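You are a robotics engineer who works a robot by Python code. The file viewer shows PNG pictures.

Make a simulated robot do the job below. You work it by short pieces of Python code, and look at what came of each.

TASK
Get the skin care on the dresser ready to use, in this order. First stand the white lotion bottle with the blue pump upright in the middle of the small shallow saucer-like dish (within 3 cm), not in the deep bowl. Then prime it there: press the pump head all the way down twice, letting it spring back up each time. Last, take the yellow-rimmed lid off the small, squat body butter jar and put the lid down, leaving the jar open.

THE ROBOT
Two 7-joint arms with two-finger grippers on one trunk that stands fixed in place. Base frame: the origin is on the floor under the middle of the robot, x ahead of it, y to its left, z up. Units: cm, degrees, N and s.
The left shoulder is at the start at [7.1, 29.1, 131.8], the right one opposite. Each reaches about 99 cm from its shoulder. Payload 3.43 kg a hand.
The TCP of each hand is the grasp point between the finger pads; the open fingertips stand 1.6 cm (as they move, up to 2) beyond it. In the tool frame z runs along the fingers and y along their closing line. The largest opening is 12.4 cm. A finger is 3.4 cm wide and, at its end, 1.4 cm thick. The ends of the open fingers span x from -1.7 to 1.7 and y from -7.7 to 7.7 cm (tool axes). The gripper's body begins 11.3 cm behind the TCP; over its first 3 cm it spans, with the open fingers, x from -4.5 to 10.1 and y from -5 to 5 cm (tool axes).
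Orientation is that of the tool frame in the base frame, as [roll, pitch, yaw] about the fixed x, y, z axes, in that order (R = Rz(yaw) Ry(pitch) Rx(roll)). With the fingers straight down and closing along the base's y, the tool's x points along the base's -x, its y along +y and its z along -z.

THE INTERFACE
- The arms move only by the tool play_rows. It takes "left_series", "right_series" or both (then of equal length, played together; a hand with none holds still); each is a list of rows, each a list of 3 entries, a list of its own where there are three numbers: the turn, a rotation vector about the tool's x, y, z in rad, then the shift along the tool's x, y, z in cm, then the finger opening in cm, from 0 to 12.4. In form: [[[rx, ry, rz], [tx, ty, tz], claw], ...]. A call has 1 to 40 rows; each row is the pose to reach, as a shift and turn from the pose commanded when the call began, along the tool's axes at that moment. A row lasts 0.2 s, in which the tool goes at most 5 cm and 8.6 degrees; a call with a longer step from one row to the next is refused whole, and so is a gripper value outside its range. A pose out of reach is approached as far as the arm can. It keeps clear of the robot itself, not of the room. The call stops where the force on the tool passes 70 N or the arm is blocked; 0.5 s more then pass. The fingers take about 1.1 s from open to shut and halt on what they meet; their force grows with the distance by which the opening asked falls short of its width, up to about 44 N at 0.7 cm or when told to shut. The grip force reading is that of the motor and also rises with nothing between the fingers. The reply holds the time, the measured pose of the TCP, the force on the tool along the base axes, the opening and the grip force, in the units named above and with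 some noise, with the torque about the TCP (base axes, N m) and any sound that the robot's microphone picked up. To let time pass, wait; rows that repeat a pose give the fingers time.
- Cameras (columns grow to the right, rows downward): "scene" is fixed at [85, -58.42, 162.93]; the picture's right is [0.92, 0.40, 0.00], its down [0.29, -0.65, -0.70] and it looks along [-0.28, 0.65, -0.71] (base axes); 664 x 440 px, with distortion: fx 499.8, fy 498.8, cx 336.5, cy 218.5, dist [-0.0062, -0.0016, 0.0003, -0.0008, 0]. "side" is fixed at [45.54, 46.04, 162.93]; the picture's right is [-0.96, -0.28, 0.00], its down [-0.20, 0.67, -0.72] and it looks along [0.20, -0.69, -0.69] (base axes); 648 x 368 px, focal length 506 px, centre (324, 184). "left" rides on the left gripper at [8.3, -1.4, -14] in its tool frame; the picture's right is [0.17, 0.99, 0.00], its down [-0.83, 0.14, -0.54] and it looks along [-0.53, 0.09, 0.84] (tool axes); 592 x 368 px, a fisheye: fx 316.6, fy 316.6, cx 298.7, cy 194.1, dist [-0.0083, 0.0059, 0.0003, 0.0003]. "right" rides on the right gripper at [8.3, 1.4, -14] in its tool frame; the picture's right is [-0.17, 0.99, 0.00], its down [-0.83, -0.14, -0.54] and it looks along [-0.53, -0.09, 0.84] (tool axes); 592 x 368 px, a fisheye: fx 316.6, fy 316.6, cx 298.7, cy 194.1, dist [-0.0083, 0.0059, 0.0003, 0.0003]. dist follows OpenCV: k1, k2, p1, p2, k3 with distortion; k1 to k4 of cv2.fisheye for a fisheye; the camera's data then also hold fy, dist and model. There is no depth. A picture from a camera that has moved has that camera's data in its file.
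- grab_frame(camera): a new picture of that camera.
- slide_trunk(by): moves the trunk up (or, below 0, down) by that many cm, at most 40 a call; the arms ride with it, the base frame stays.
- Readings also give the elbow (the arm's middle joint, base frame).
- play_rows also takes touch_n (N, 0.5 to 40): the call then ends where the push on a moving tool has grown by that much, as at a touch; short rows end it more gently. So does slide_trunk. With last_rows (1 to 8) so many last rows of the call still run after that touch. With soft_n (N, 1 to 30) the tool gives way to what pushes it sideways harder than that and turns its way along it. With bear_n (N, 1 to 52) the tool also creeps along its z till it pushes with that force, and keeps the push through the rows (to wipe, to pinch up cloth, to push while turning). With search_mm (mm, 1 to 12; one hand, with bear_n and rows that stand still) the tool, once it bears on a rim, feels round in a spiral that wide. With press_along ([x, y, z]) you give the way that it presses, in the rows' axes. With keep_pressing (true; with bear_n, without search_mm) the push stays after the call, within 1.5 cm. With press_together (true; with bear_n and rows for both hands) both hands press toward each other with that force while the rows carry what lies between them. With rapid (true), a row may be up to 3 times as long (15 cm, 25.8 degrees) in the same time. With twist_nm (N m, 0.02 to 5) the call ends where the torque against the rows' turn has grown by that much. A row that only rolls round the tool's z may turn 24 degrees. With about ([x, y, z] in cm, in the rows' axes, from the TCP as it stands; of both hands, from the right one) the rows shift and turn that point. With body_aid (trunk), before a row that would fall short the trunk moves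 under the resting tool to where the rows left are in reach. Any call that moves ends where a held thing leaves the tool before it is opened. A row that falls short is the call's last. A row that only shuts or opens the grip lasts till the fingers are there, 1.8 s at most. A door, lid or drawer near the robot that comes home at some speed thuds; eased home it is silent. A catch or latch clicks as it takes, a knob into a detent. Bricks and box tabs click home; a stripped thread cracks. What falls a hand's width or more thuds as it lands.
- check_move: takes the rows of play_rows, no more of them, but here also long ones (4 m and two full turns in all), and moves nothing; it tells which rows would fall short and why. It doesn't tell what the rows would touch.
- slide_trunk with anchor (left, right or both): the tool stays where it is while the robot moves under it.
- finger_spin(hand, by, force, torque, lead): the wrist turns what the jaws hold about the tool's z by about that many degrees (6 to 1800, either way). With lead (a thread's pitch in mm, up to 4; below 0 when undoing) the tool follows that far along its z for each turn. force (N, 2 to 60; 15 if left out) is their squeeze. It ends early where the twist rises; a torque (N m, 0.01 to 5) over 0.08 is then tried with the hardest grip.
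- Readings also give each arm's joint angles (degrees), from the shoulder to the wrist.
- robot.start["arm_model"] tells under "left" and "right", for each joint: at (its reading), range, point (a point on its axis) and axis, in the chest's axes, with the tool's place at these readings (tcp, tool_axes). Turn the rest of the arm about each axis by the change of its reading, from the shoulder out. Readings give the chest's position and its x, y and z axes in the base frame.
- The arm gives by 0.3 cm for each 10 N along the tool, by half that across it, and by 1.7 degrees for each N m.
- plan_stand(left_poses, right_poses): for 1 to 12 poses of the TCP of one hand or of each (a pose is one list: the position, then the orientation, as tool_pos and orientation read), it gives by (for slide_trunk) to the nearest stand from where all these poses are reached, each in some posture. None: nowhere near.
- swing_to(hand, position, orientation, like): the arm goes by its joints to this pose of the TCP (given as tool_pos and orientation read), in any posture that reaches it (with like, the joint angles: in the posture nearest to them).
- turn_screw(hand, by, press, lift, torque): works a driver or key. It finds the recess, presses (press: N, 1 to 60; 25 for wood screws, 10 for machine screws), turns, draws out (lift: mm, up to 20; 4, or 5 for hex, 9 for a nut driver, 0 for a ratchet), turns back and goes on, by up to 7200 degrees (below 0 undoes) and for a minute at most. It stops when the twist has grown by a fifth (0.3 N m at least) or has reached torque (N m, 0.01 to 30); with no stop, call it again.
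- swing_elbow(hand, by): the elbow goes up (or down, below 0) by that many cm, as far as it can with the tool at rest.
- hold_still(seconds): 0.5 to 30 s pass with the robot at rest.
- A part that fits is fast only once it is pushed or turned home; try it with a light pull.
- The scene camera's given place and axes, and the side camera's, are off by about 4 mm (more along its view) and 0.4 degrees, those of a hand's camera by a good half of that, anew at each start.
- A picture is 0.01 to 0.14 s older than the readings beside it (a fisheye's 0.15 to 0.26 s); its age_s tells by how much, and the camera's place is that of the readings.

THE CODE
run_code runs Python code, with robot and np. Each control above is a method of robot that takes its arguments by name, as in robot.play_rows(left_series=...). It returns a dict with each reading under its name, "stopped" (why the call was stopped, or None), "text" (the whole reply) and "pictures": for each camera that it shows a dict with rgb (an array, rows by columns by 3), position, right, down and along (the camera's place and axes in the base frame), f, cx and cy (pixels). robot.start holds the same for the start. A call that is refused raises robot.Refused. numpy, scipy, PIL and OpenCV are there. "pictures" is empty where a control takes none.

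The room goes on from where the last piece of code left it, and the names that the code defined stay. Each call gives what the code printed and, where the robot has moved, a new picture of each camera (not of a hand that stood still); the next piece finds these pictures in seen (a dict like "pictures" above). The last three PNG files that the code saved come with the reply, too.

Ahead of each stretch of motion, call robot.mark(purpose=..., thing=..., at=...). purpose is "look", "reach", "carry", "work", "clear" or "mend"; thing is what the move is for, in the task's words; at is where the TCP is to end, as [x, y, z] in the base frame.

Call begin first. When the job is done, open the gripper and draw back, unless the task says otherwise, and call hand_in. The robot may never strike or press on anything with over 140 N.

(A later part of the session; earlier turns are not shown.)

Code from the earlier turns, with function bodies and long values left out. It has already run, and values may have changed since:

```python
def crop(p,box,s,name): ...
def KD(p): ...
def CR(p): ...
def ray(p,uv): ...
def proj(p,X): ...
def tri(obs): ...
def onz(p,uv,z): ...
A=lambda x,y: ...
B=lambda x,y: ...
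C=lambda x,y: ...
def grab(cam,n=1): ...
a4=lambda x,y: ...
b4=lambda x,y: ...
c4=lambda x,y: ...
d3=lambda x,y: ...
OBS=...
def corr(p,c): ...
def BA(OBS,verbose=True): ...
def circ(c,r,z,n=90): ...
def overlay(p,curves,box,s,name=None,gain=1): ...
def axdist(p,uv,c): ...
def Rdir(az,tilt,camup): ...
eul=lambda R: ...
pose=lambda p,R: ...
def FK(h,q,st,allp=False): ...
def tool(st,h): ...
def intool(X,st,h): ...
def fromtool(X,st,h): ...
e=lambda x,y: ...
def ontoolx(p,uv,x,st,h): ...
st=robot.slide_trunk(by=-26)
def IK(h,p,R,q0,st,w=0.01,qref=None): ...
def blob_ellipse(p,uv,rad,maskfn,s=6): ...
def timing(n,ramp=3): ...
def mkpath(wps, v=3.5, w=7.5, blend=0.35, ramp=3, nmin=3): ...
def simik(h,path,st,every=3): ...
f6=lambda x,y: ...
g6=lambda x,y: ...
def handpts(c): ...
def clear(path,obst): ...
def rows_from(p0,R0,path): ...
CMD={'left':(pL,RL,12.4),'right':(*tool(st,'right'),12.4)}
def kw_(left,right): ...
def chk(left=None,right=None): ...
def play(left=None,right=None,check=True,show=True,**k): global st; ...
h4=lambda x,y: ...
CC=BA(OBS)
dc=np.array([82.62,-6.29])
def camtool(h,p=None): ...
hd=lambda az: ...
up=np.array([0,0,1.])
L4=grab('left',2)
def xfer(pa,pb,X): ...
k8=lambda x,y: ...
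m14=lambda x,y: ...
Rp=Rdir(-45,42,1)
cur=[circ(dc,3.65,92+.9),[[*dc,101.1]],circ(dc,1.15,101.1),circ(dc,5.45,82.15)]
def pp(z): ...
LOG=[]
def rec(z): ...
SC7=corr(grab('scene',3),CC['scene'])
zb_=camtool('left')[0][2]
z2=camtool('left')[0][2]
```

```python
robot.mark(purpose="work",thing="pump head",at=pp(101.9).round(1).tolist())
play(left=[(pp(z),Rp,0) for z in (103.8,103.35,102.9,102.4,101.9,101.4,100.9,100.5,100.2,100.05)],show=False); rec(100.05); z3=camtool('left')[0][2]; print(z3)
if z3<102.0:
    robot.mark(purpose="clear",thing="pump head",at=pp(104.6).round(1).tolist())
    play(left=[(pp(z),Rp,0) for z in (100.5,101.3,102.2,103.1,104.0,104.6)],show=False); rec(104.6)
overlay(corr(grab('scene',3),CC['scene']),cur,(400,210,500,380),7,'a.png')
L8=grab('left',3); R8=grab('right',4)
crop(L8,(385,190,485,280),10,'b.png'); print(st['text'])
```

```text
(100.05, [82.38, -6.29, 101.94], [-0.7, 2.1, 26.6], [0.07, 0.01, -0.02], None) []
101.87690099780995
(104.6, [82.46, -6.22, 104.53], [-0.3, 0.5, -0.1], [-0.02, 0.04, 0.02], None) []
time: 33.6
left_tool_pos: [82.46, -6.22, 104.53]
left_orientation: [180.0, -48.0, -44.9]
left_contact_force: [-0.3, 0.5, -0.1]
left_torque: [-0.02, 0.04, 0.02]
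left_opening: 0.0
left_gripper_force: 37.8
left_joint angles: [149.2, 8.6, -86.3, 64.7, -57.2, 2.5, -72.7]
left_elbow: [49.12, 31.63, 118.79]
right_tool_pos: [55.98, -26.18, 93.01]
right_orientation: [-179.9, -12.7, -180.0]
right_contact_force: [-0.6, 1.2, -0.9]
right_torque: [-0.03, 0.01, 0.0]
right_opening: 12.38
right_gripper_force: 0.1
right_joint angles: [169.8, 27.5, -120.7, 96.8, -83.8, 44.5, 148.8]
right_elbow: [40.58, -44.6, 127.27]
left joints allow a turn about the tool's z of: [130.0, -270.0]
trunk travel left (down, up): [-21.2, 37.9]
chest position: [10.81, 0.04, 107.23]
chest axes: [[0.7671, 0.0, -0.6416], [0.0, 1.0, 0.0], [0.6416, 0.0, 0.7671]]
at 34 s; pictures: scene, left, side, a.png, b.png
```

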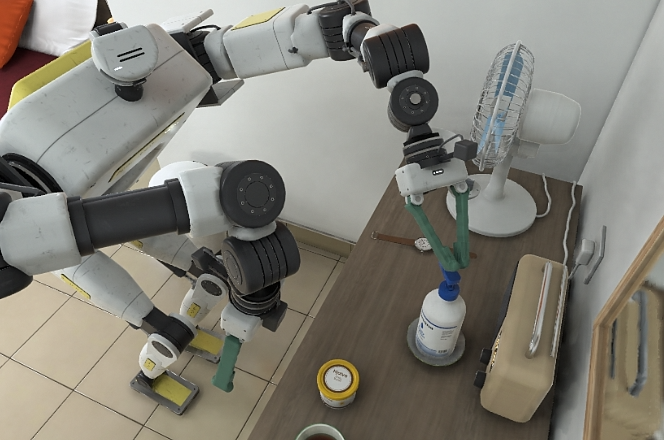

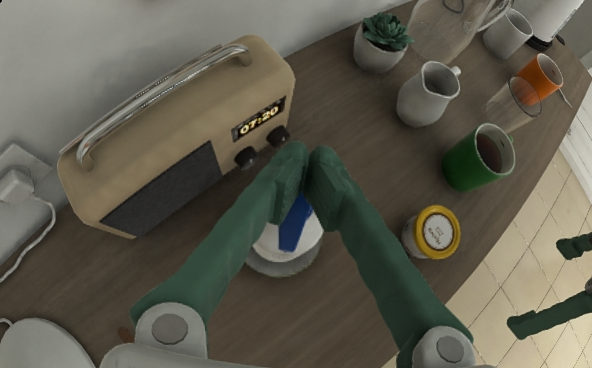

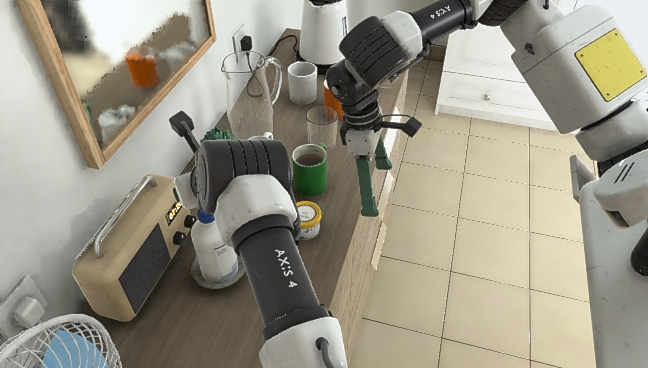

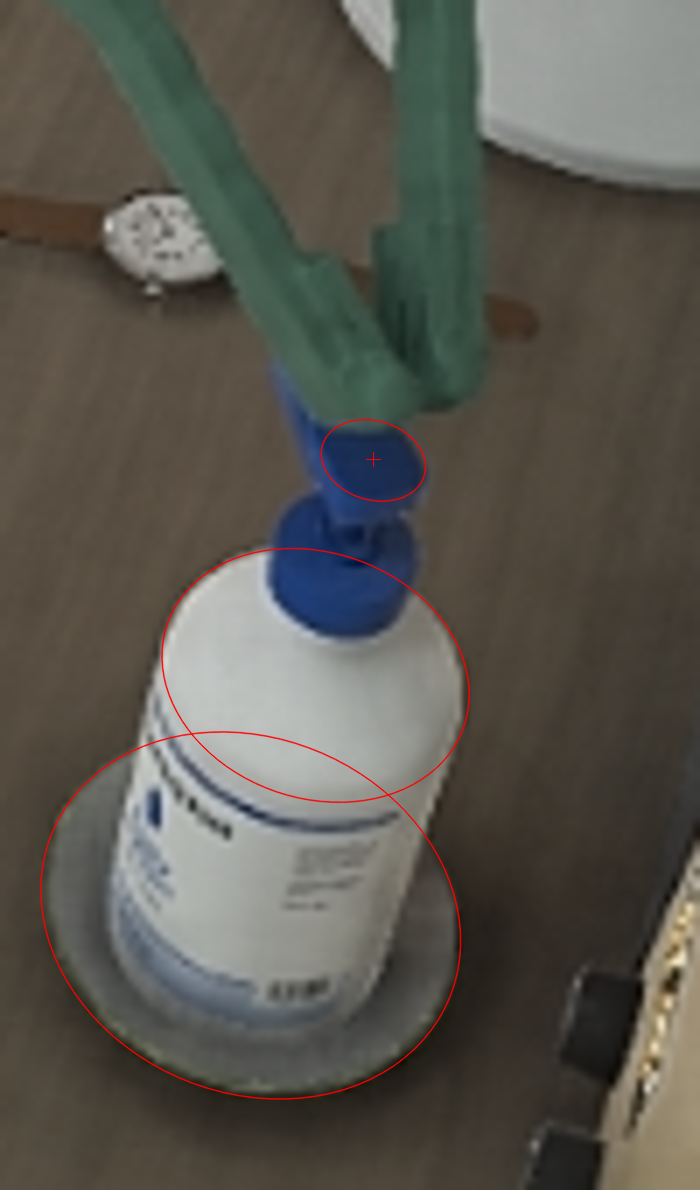

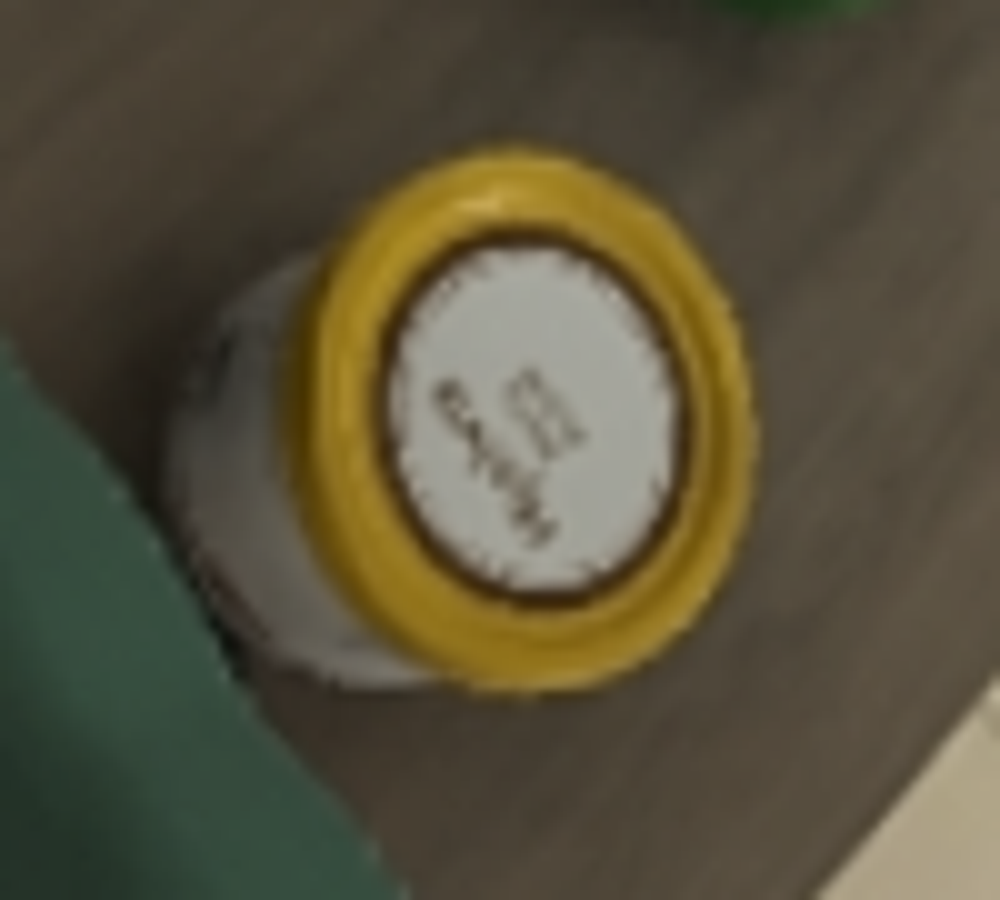

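```python
from scipy.spatial import cKDTree
OBS['lid'].append(('left',L8,(385+534/10-.5,190+418/10-.5)))
OBS['lid'].append(('left',L4,(190+1294/4-.5,1079/4-.5)))
CC=BA(OBS,False); jl,_=tri([(corr(p,CC[k]),uv) for k,p,uv in OBS['lid']]); print(jl,_)
print(tri([(corr(p,CC[k]),uv) for k,p,uv in OBS['strap']]))
jc=jl[:2]
AJ=-42; Rj=Rdir(AJ,16,1); zj=Rj.apply([0,0,1]); J=np.array([*jc,82.55])+0.1*hd(AJ); JP=J-7.5*hd(AJ)+2.5*up
p0,R0,_=CMD['left']
pl=mkpath([(p0,R0,0),(np.array([75,-6,105.]),Rdir(-44,38,1),3),(np.array([66,-8.5,96.]),Rdir(-43,27,1),8.5),(JP-2.5*hd(AJ)+2.5*up,Rdir(AJ,18,1),9.4),(JP,Rj,9.4)],v=3.2)
pR,RR=camtool('right',R8); print(pR); CMD['right']=((pR+tool(st,'right')[0])/2,RR,12.4)
Rl=Rdir(48,90,0); LP=np.array([*jc,91.5])
pr=mkpath([CMD['right'],(LP,Rl,9.4)],v=3,w=6)
def pad(a,n): return a+[a[-1]]*(n-len(a))
print(len(pl),len(pr)); pr=pad(pr,len(pl))
def dense(c):
    pts=list(handpts(c)); o=c/2
    for sy in (-1,1):
        for u in np.linspace(0,1,9):
            for x in (-1.3,1.3):
                for t in (0,1.5): pts.append([x,sy*((o+t)*(1-u)+(2.7+t)*u),1.8-12.5*u])
    for x in np.linspace(3,10,6): pts.append([x,0,-15])
    return np.array(pts)
def hh(pl,pr): return [round(float(cKDTree(a[1].apply(dense(a[2]))+a[0]).query(b[1].apply(dense(b[2]))+b[0])[0].min()),1) for a,b in zip(pl,pr)]
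OB={'bottle':(dc,3.7,94),'pump':(dc+np.array([-1,1.2]),2.8,101.3),'dish':(dc,5.5,82.2),'mug':(np.array([72.84,-35.1]),4.2,89.5),'jar':(jc,3.6,85.3)}
print(hh(pl,pr)); print(clear(pl,OB),clear(pr,OB))
print(hh([(J,Rj,6.2)],[(np.array([*jc,85.5]),Rl,9.4)]))
print(chk(pl+[(J,Rj,6.2),(J,Rj,6.2)],pr+[pr[-1],(np.array([*jc,85.4]),Rl,9.4)]))
simik('left',pl,st); simik('right',pr,st)
```

```text
[ 70.06 -22.05  84.91] [0.05, 0.03, 0.07, 0.08, 0.01, 0.11, 0.03, 0.07]
(array([85.34, 18.47, 80.02]), [0.03, 0.04, 0.07, 0.05])
[ 56.02963173 -26.29443246  92.97019737]
15 12
[18.7, 17.6, 16.3, 14.4, 11.7, 8.5, 6.5, 4.2, 3.0, 2.5, 2.3, 2.8, 3.7, 4.2, 4.5]
{'dresser': 2.9, 'bottle': 6.6, 'pump': 0.9, 'dish': 9.3, 'mug': 11.9, 'jar': 3.5} {'dresser': 9.7, 'bottle': 14.8, 'pump': 13.1, 'dish': 15.2, 'mug': 2.6, 'jar': 4.5}
[1.4]
every row is in reach
0 [ 81.9  -6.1 104.6] [149.   9. -86.  67. -57.   1. -72.] 0.0 [ 49.  32. 119.]
3 [ 75.5  -6.1 104.6] [148.  16. -83.  88. -58.  -9. -60.] 0.0 [ 48.  37. 118.]
6 [69.  -7.7 99. ] [141.  20. -84. 109. -52. -28. -52.] 0.0 [ 49.  40. 114.]
9 [ 64.6 -11.4  92.5] [132.  17. -90. 117. -39. -49. -57.] 0.01 [ 50.  38. 107.]
12 [ 63.6 -16.2  86.4] [ 128.   11. -107.  112.   -5.  -58.  -77.] 0.01 [ 51.  33. 104.]
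14 [ 64.6 -17.1  85. ] [ 128.    9. -111.  109.    3.  -57.  -81.] 0.0 [ 51.  32. 104.]
0 [ 56.3 -26.1  93. ] [ 170.   27. -121.   96.  -84.   44.  148.] 0.0 [ 41. -44. 127.]
3 [ 59.8 -25.1  92.6] [ 169.   23. -123.   91.  -81.   43.  135.] 0.0 [ 42. -42. 128.]
6 [ 64.6 -23.7  92.1] [ 168.   18. -127.   84.  -76.   42.  117.] 0.0 [ 43. -39. 128.]
9 [ 69.  -22.4  91.6] [ 167.   14. -130.   77.  -71.   42.  102.] 0.0 [ 44. -36. 127.]
12 [ 70.1 -22.1  91.5] [ 167.   13. -131.   76.  -69.   42.   99.] 0.0 [ 44. -36. 127.]
14 [ 70.1 -22.1  91.5] [ 167.   13. -131.   76.  -69.   42.   99.] 0.0 [ 44. -36. 127.]
at 34 s; pictures: scene, side
```

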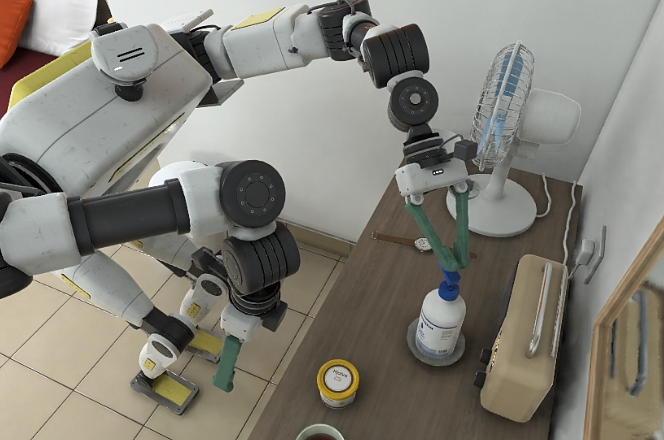

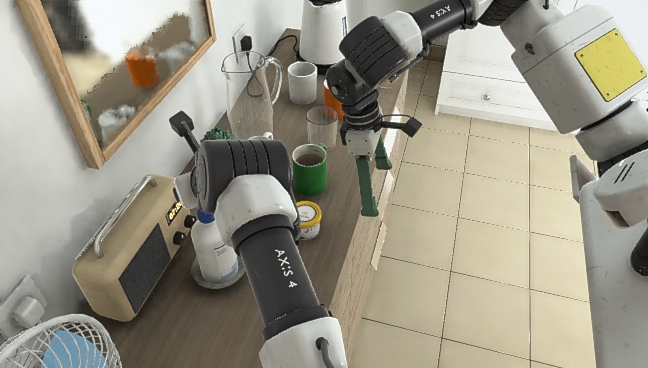

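```python
JAR="body butter jar"; LID="yellow-rimmed lid"
JP=J-7*hd(AJ)+1.8*up
pl=mkpath([(p0,R0,0),(np.array([75,-5.5,105.6]),Rdir(-44,38,1),3),(np.array([65,-7,95.5]),Rdir(-43,27,1),8.5),(JP-3.5*hd(AJ)+2.5*up,Rdir(AJ,18,1),9.4),(JP,Rj,9.4)],v=3.2)
pr=pad(mkpath([CMD['right'],(LP,Rl,9.4)],v=3,w=6),len(pl))
print(min(hh(pl,pr)),clear(pl,OB))
robot.mark(purpose="reach",thing=JAR,at=JP.round(1).tolist())
play(pl,pr)
L9=grab('left',3); R9=grab('right',4); print(camtool('left',L9)[0],JP,camtool('right',R9)[0],LP)
cj=[circ(jc,3.0,79.9),circ(jc,3.55,85.05),circ(jc,3.55,84.3),[jl]]
overlay(corr(L9,CC['left']),cj,(200,60,440,240),5,'a.png',1.3)
overlay(corr(R9,CC['right']),cj,(180,40,420,220),5,'b.png',1.5);
```

```text
3.0 {'dresser': 2.2, 'bottle': 7.3, 'pump': 0.9, 'dish': 9.1, 'mug': 11.4, 'jar': 3.1}
time: 37.3
left_tool_pos: [64.95, -17.44, 84.43]
left_orientation: [179.8, -73.5, -42.1]
left_contact_force: [0.2, 0.0, 1.0]
left_torque: [0.03, 0.01, 0.02]
left_opening: 9.45
left_gripper_force: 0.1
left_joint angles: [124.8, 9.5, -108.2, 107.4, 3.0, -55.4, -84.5]
left_elbow: [50.36, 32.57, 101.59]
right_tool_pos: [70.1, -21.96, 91.53]
right_orientation: [179.8, -0.1, -132.0]
right_contact_force: [-0.2, 0.6, 0.4]
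right_torque: [0.0, 0.04, -0.02]
right_opening: 9.29
right_gripper_force: 0.1
right_joint angles: [165.9, 13.7, -129.9, 75.0, -70.7, 41.3, 98.0]
right_elbow: [44.27, -35.64, 126.88]
left joints allow a turn about the tool's z of: [60.0, -200.0]
right joints allow a turn about the tool's z of: [80.0, -270.0]
trunk travel left (down, up): [-21.2, 37.9]
chest position: [10.72, -0.1, 107.31]
chest axes: [[0.7676, -0.0001, -0.6409], [0.0, 1.0, -0.0001], [0.6409, 0.0, 0.7676]]
[ 64.94592312 -17.39086414  84.37699356] [ 64.9323007  -17.43299882  84.35      ] [ 70.06149961 -22.02414933  91.41073349] [ 70.06 -22.05  91.5 ]
at 37 s; pictures: scene, right, left, side, a.png, b.png
```

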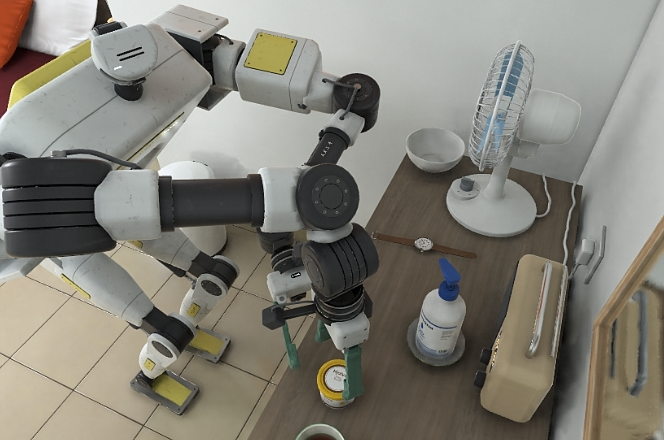

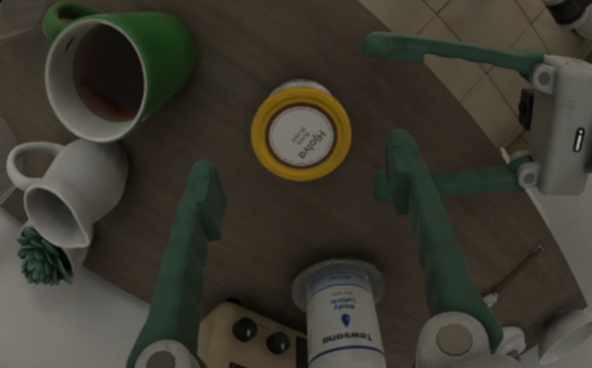

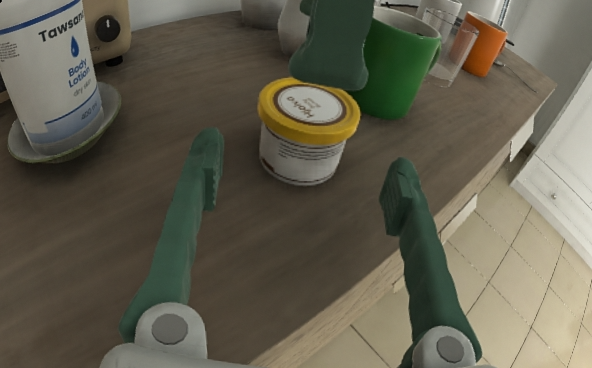

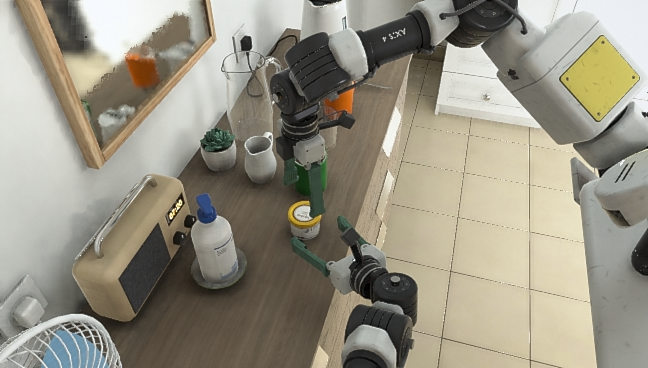

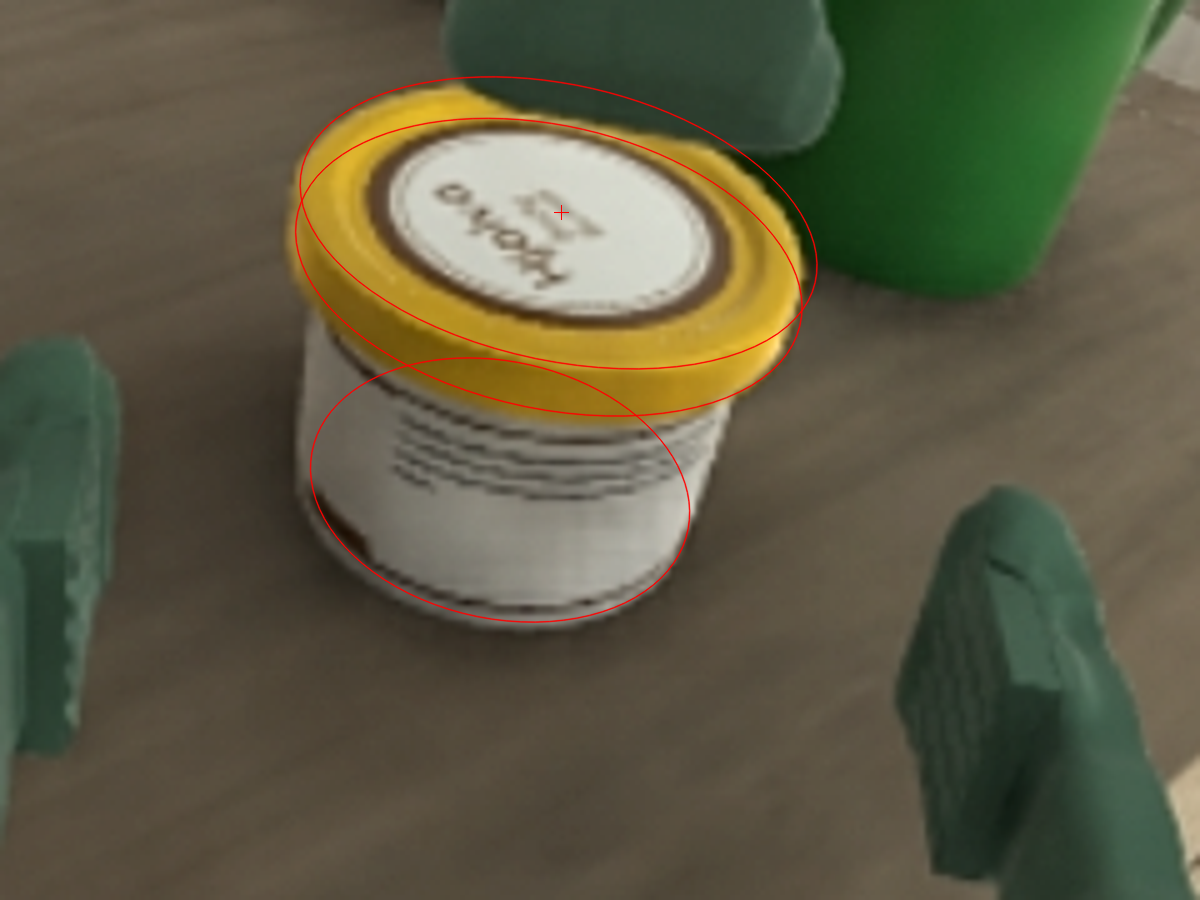

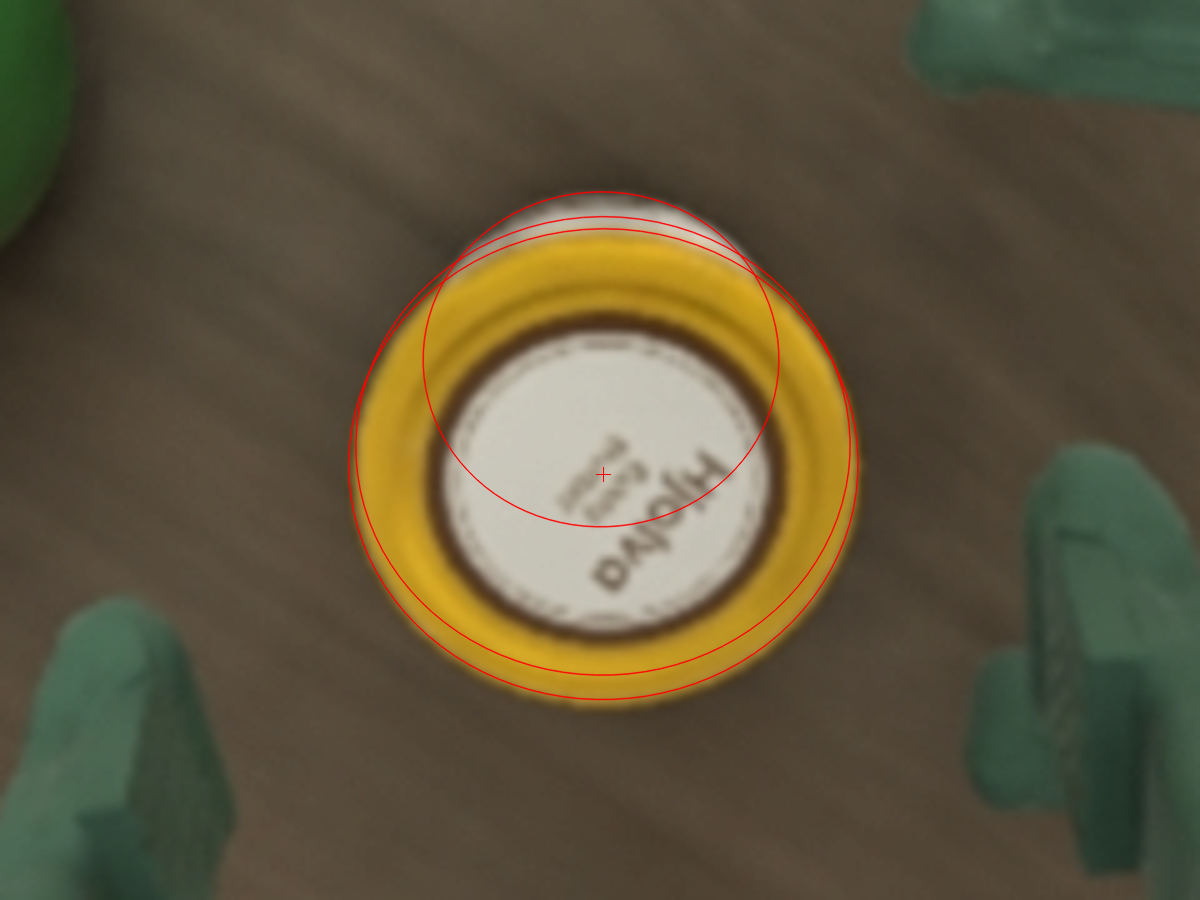

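```python
jc=np.array([70.11,-21.94]); ZT=79.9
J=np.array([*jc,82.33])+0.1*hd(AJ); LG=np.array([*jc,85.4])
pl=mkpath([CMD['left'],(J-3*hd(AJ)+.3*up,Rj,9.2),(J,Rj,8.4)],v=1.8)
pr=mkpath([CMD['right'],(LG,Rl,8.6)],v=1.6,nmin=len(pl))
pl+=[(J,Rj,7.0),(J,Rj,5.2)]; pr=pad(pr,len(pl))
robot.mark(purpose="reach",thing=JAR,at=J.round(1).tolist())
play(pl,pr)
L10=grab('left',3); R10=grab('right',4); print(camtool('left',L10)[0],J,camtool('right',R10)[0],LG)
overlay(L10,[],(180,50,440,260),5,'a.png',1.4)
overlay(R10,[],(170,50,450,290),4,'b.png',1.6);
```

```text
time: 40.7
left_tool_pos: [69.96, -22.06, 82.39]
left_orientation: [178.8, -74.1, -40.8]
left_contact_force: [-0.1, 0.0, 0.2]
left_mean force: [-0.16, -0.27, 0.3]
left_torque: [-0.01, 0.01, 0.02]
left_opening: 5.93
left_gripper_force: 42.8
left_joint angles: [122.1, 2.4, -107.6, 91.7, 2.9, -47.5, -84.3]
left_elbow: [50.44, 27.85, 99.78]
right_tool_pos: [70.15, -21.83, 85.53]
right_orientation: [179.8, -0.1, -132.0]
right_contact_force: [0.0, 0.3, 0.4]
right_mean force: [0.11, 0.03, 0.27]
right_torque: [-0.01, -0.01, 0.0]
right_opening: 8.81
right_gripper_force: 0.1
right_joint angles: [158.7, 16.3, -124.9, 76.9, -71.0, 32.7, 99.6]
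right_elbow: [46.18, -37.33, 122.65]
left joints allow a turn about the tool's z of: [30.0, -180.0]
right joints allow a turn about the tool's z of: [70.0, -280.0]
trunk travel left (down, up): [-21.2, 37.9]
chest position: [10.73, -0.11, 107.28]
chest axes: [[0.7675, 0.0, -0.6411], [0.0, 1.0, 0.0], [0.6411, 0.0, 0.7675]]
[ 70.26141789 -22.17326676  82.46099156] [ 70.18431448 -22.00691306  82.33      ] [ 70.11149961 -21.77414933  85.35073349] [ 70.11 -21.94  85.4 ]
at 41 s; pictures: scene, right, left, side, a.png, b.png
```

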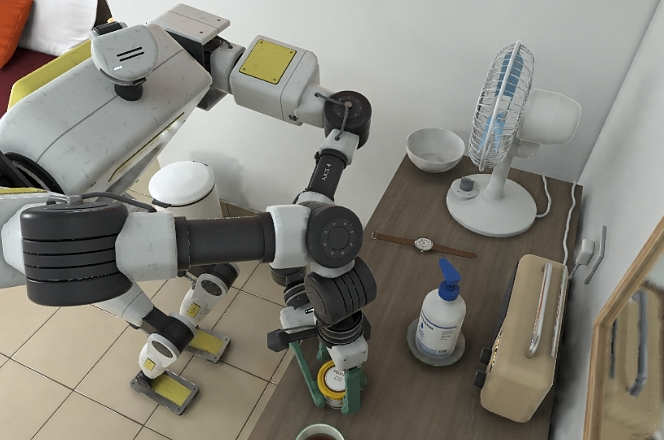

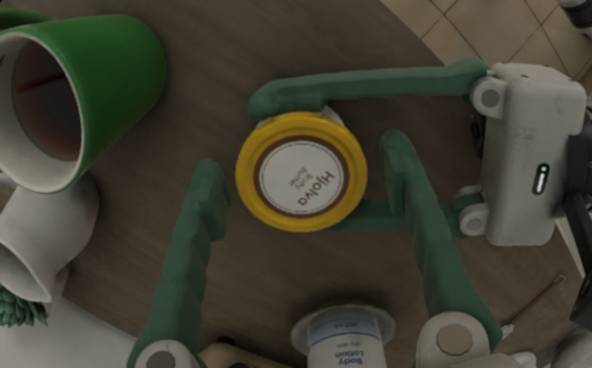

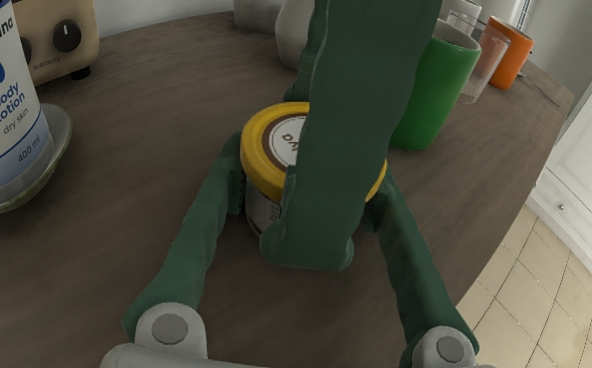

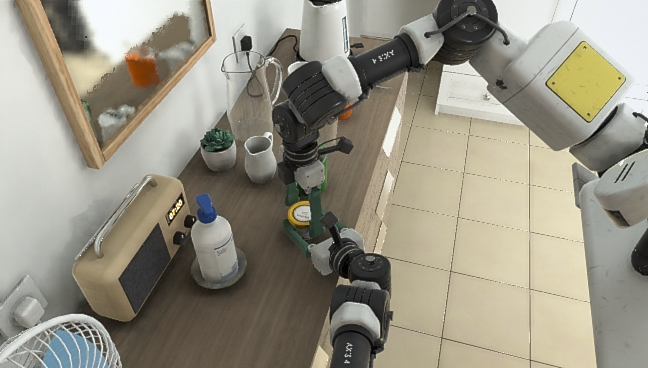

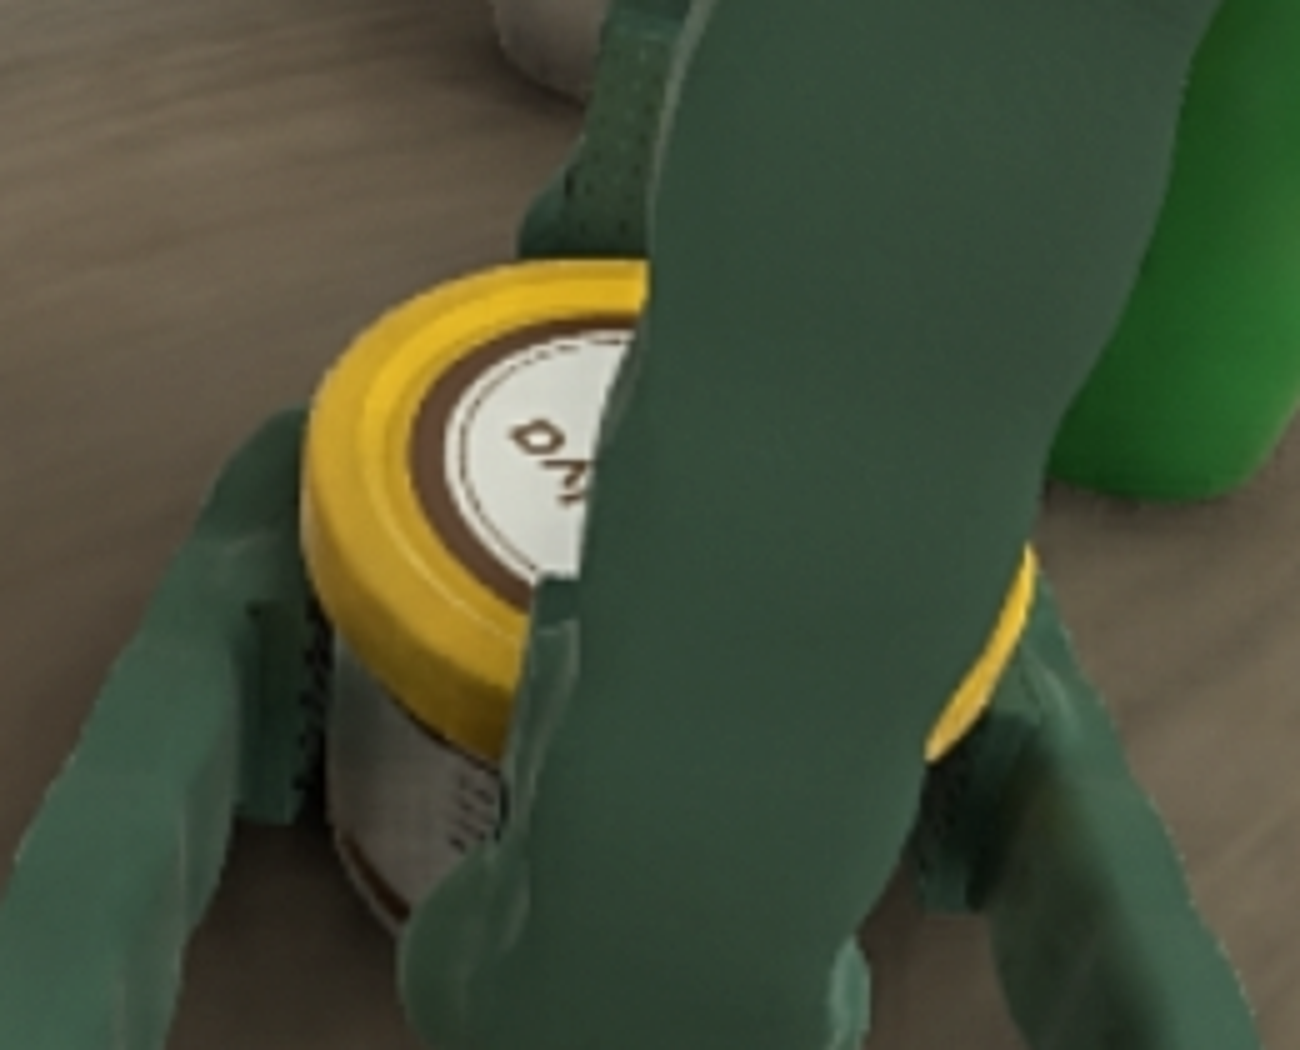

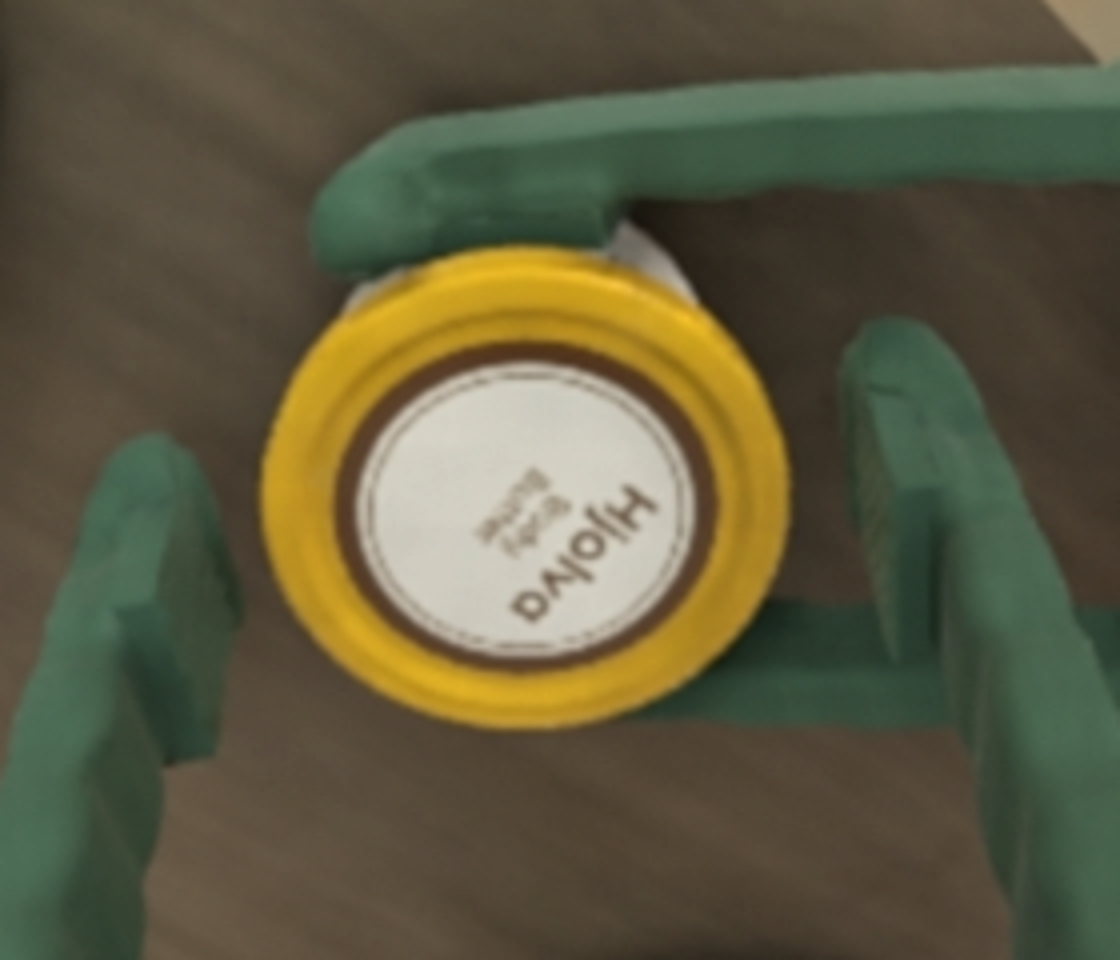

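```python
LG=LG+0.22*hd(AJ)-0.15*up
robot.mark(purpose="reach",thing=LID,at=LG.round(1).tolist())
play(right=[(LG,Rl,7.6),(LG,Rl,6.05)],show=False)
def rd(): print({k:st[k] for k in ('stopped','left_tool_pos','left_contact_force','left_opening','right_tool_pos','right_contact_force','right_torque','right_opening','right_gripper_force')})
rd()
if 6.5<st['right_opening']<7.3:
    robot.mark(purpose="work",thing=LID,at=(LG+2*up).round(1).tolist())
    us=[.2,.45,.7,1.0,1.3,1.6,1.9]
    play([(J-min(u*.4,.35)*up,Rj,5.2) for u in us],[(LG+u*up,Rl,6.05) for u in us])
overlay(grab('left',3),[],(180,50,440,260),5,'a.png',1.4);
```

```text
{'stopped': None, 'left_tool_pos': [70.33, -21.99, 82.33], 'left_contact_force': [2.1, -2.8, -0.6], 'left_opening': 5.93, 'right_tool_pos': [70.16, -21.91, 85.33], 'right_contact_force': [-1.0, 2.6, 1.6], 'right_torque': [-0.04, -0.04, -0.03], 'right_opening': 6.96, 'right_gripper_force': 43.6}
time: 44.0
left_tool_pos: [70.19, -21.97, 82.39]
left_orientation: [178.9, -74.0, -40.8]
left_contact_force: [1.2, 0.1, 5.4]
left_torque: [0.13, 0.04, -0.05]
left_opening: 5.93
left_gripper_force: 42.6
left_joint angles: [122.1, 2.4, -107.5, 91.4, 2.8, -47.4, -84.3]
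left_elbow: [50.48, 27.47, 99.89]
right_tool_pos: [70.2, -22.0, 87.21]
right_orientation: [179.9, -0.1, -132.1]
right_contact_force: [-0.8, 0.3, 0.2]
right_torque: [-0.01, 0.01, 0.0]
right_opening: 6.96
right_gripper_force: 43.3
right_joint angles: [159.9, 15.9, -124.9, 75.4, -72.5, 34.5, 97.9]
right_elbow: [46.04, -37.08, 123.18]
left joints allow a turn about the tool's z of: [30.0, -180.0]
right joints allow a turn about the tool's z of: [80.0, -280.0]
trunk travel left (down, up): [-21.2, 37.9]
chest position: [10.69, -0.1, 107.29]
chest axes: [[0.7677, -0.0001, -0.6408], [0.0, 1.0, -0.0001], [0.6408, 0.0001, 0.7677]]
heard: pop
at 44 s; pictures: scene, right, side, a.png
```

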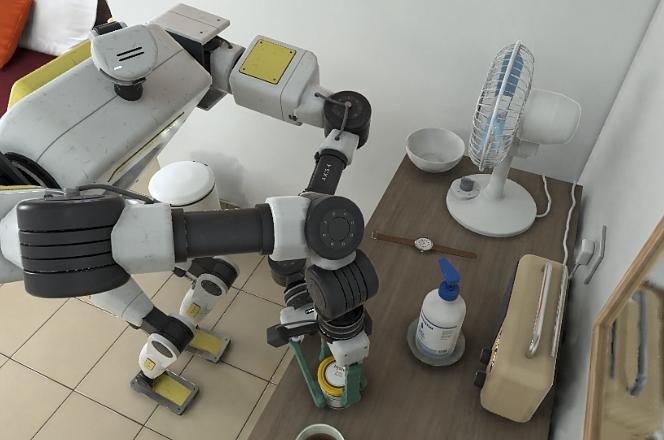

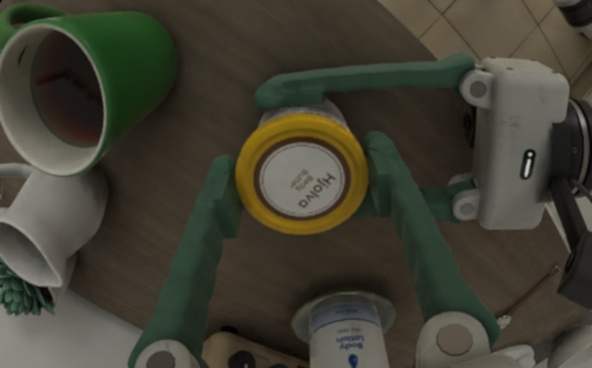

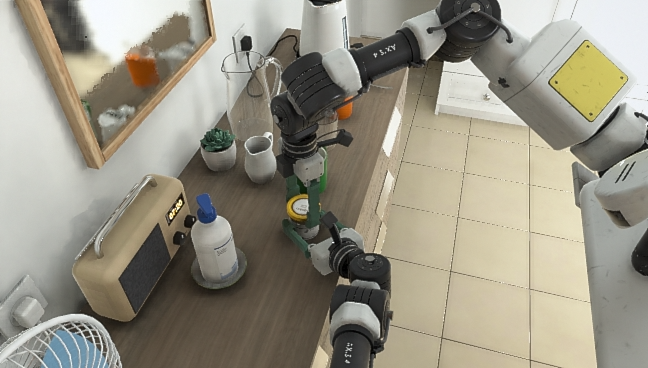

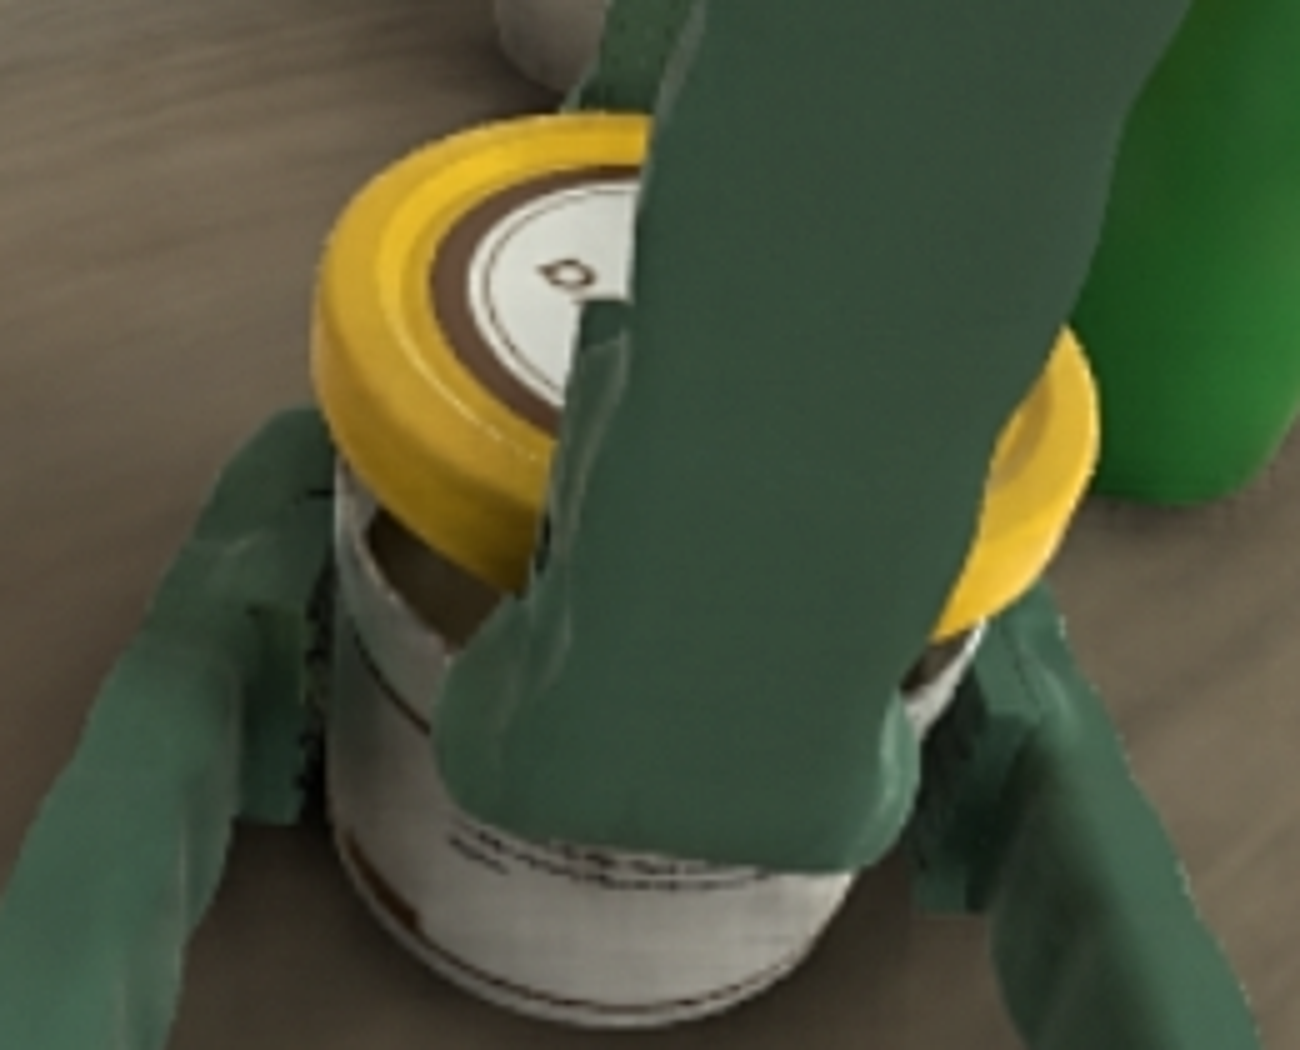

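```python
LE=np.array([56,-1.,90.]); RLE=Rdir(-56,21,1)
PD=np.array([69.3,-11.2,ZT+2.0]); Rq=Rdir(48,90,0)
pl=mkpath([(J,Rj,8.6),(J-7*hd(AJ)+1.8*up,Rj,8.6),(LE,RLE,8.6)],v=3.0)
pr=mkpath([CMD['right'],(LG+3.6*up,Rl,6.05),(PD+np.array([.2,-2.5,5.8]),Rq,6.05),(PD+1.5*up,Rq,6.05)],v=1.7,blend=.5)
n=max(len(pl),len(pr)); pl,pr=pad(pl,n),pad(pr,n)
OB['jar']=(jc,3.25,84.9)
print(hh(pl,pr),clear(pl,OB),clear(pr,OB))
assert min(hh(pl,pr))>2
robot.mark(purpose="clear",thing=JAR,at=J.round(1).tolist())
play(left=[(J-.1*up,Rj,6.6),(J,Rj,8.6)],show=False); rd()
robot.mark(purpose="carry",thing=LID,at=PD.round(1).tolist())
play(pl,pr,show=False); rd()
play(right=[(PD+z*up,Rq,6.05) for z in (1.1,.75,.45,.25,.1,-.05,-.2,-.35,-.5,-.65,-.8)],touch_n=2.5)
overlay(grab('left',3),[],(100,0,460,200),4,'a.png',1.3);
```

```text
[1.9, 2.4, 2.3, 2.0, 1.2, 0.9, 2.1, 3.4, 4.9, 6.7, 8.0, 8.8, 9.0] {'dresser': 0.4, 'bottle': 10.5, 'pump': 11.5, 'dish': 8.7, 'mug': 5.1, 'jar': 1.1} {'dresser': 1.7, 'bottle': 5.6, 'pump': 6.0, 'dish': 5.6, 'mug': 4.5, 'jar': 0.7}
Traceback (most recent call last):
  File "code33", line 9, in <module>
    assert min(hh(pl,pr))>2
           ^^^^^^^^^^^^^^^^
AssertionError
at 44 s; pictures: none, as the robot has not moved
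```

```python
pr=[(LG+z*up,Rl,6.05) for z in (2.3,2.9,3.5)]
pr+=mkpath([pr[-1],(LG+np.array([0,1.2,4.3]),Rl,6.05),(PD+np.array([.2,-2.5,5.8]),Rq,6.05),(PD+1.5*up,Rq,6.05)],v=2.1,blend=.5)
pl=mkpath([(J,Rj,8.6),(J-7*hd(AJ)+1.2*up,Rj,8.6),(LE,RLE,8.6)],v=3.3)
n=max(len(pl),len(pr)); pl,pr=pad(pl,n),pad(pr,n)
print(hh(pl,pr),clear(pl,OB),clear(pr,OB))
assert min(hh(pl,pr))>2
robot.mark(purpose="clear",thing=JAR,at=J.round(1).tolist())
play(left=[(J-.1*up,Rj,6.6),(J,Rj,8.6)],show=False); rd()
robot.mark(purpose="carry",thing=LID,at=PD.round(1).tolist())
play(pl,pr,show=False); rd()
if not st['stopped']:
    play(right=[(PD+z*up,Rq,6.05) for z in (1.1,.75,.45,.25,.1,-.05,-.2,-.35,-.5,-.65,-.8)],touch_n=2.5)
overlay(grab('left',3),[],(100,0,460,200),4,'a.png',1.3);
```

```text
[2.0, 2.6, 3.2, 3.5, 3.9, 4.7, 5.4, 6.4, 7.7, 8.6, 9.2, 9.3, 9.0] {'dresser': 0.4, 'bottle': 10.5, 'pump': 11.5, 'dish': 8.7, 'mug': 5.2, 'jar': 1.1} {'dresser': 1.7, 'bottle': 5.6, 'pump': 6.0, 'dish': 5.6, 'mug': 4.5, 'jar': 0.9}
Traceback (most recent call last):
  File "code34", line 7, in <module>
    assert min(hh(pl,pr))>2
           ^^^^^^^^^^^^^^^^
AssertionError
at 44 s; pictures: none, as the robot has not moved
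```

```python
robot.mark(purpose="clear",thing=JAR,at=J.round(1).tolist())
play(left=[(J-.1*up,Rj,6.6),(J,Rj,8.6)],show=False); rd()
robot.mark(purpose="carry",thing=LID,at=PD.round(1).tolist())
play(pl,pr,show=False); rd()
if not st['stopped']:
    play(right=[(PD+z*up,Rq,6.05) for z in (1.1,.75,.45,.25,.1,-.05,-.2,-.35,-.5,-.65,-.8)],touch_n=2.5)
overlay(grab('left',3),[],(100,0,460,200),4,'a.png',1.3);
```

```text
{'stopped': None, 'left_tool_pos': [70.18, -21.97, 82.35], 'left_contact_force': [-0.1, 0.4, 0.3], 'left_opening': 8.6, 'right_tool_pos': [70.25, -22.01, 87.19], 'right_contact_force': [0.1, 0.0, -0.8], 'right_torque': [0.0, 0.0, 0.02], 'right_opening': 6.96, 'right_gripper_force': 42.9}
{'stopped': None, 'left_tool_pos': [55.94, -0.95, 90.16], 'left_contact_force': [-0.7, 0.5, 0.6], 'left_opening': 8.6, 'right_tool_pos': [69.33, -11.21, 83.49], 'right_contact_force': [-0.1, -0.4, -0.7], 'right_torque': [0.02, -0.01, -0.02], 'right_opening': 6.96, 'right_gripper_force': 43.1}
time: 50.0
left_tool_pos: [55.95, -0.95, 90.17]
left_orientation: [-179.8, -68.9, -56.0]
left_contact_force: [-0.6, -0.6, -0.5]
left_torque: [-0.02, 0.0, -0.01]
left_opening: 8.6
left_gripper_force: 0.1
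left_joint angles: [138.5, 40.5, -111.4, 136.4, -5.9, -37.6, -81.9]
left_elbow: [43.15, 51.87, 109.61]
right_tool_pos: [69.25, -11.05, 82.06]
right_orientation: [-180.0, 0.1, -132.1]
right_contact_force: [0.0, 0.1, 0.7]
right_torque: [-0.04, 0.0, 0.02]
right_opening: 6.96
right_gripper_force: 42.9
right_joint angles: [153.5, 5.7, -120.9, 73.3, -69.3, 30.5, 108.9]
right_elbow: [48.39, -30.23, 119.75]
right joints allow a turn about the tool's z of: [70.0, -300.0]
trunk travel left (down, up): [-21.3, 37.8]
chest position: [10.71, -0.11, 107.33]
chest axes: [[0.7678, 0.0, -0.6407], [0.0, 1.0, 0.0], [0.6407, 0.0, 0.7678]]
stopped in row 8 (right hand): the force on the tool changed by as much as was asked; the commanded pose now lies on the row's line, as far along as the tool got
at 50 s; pictures: scene, right, left, side, a.png
```

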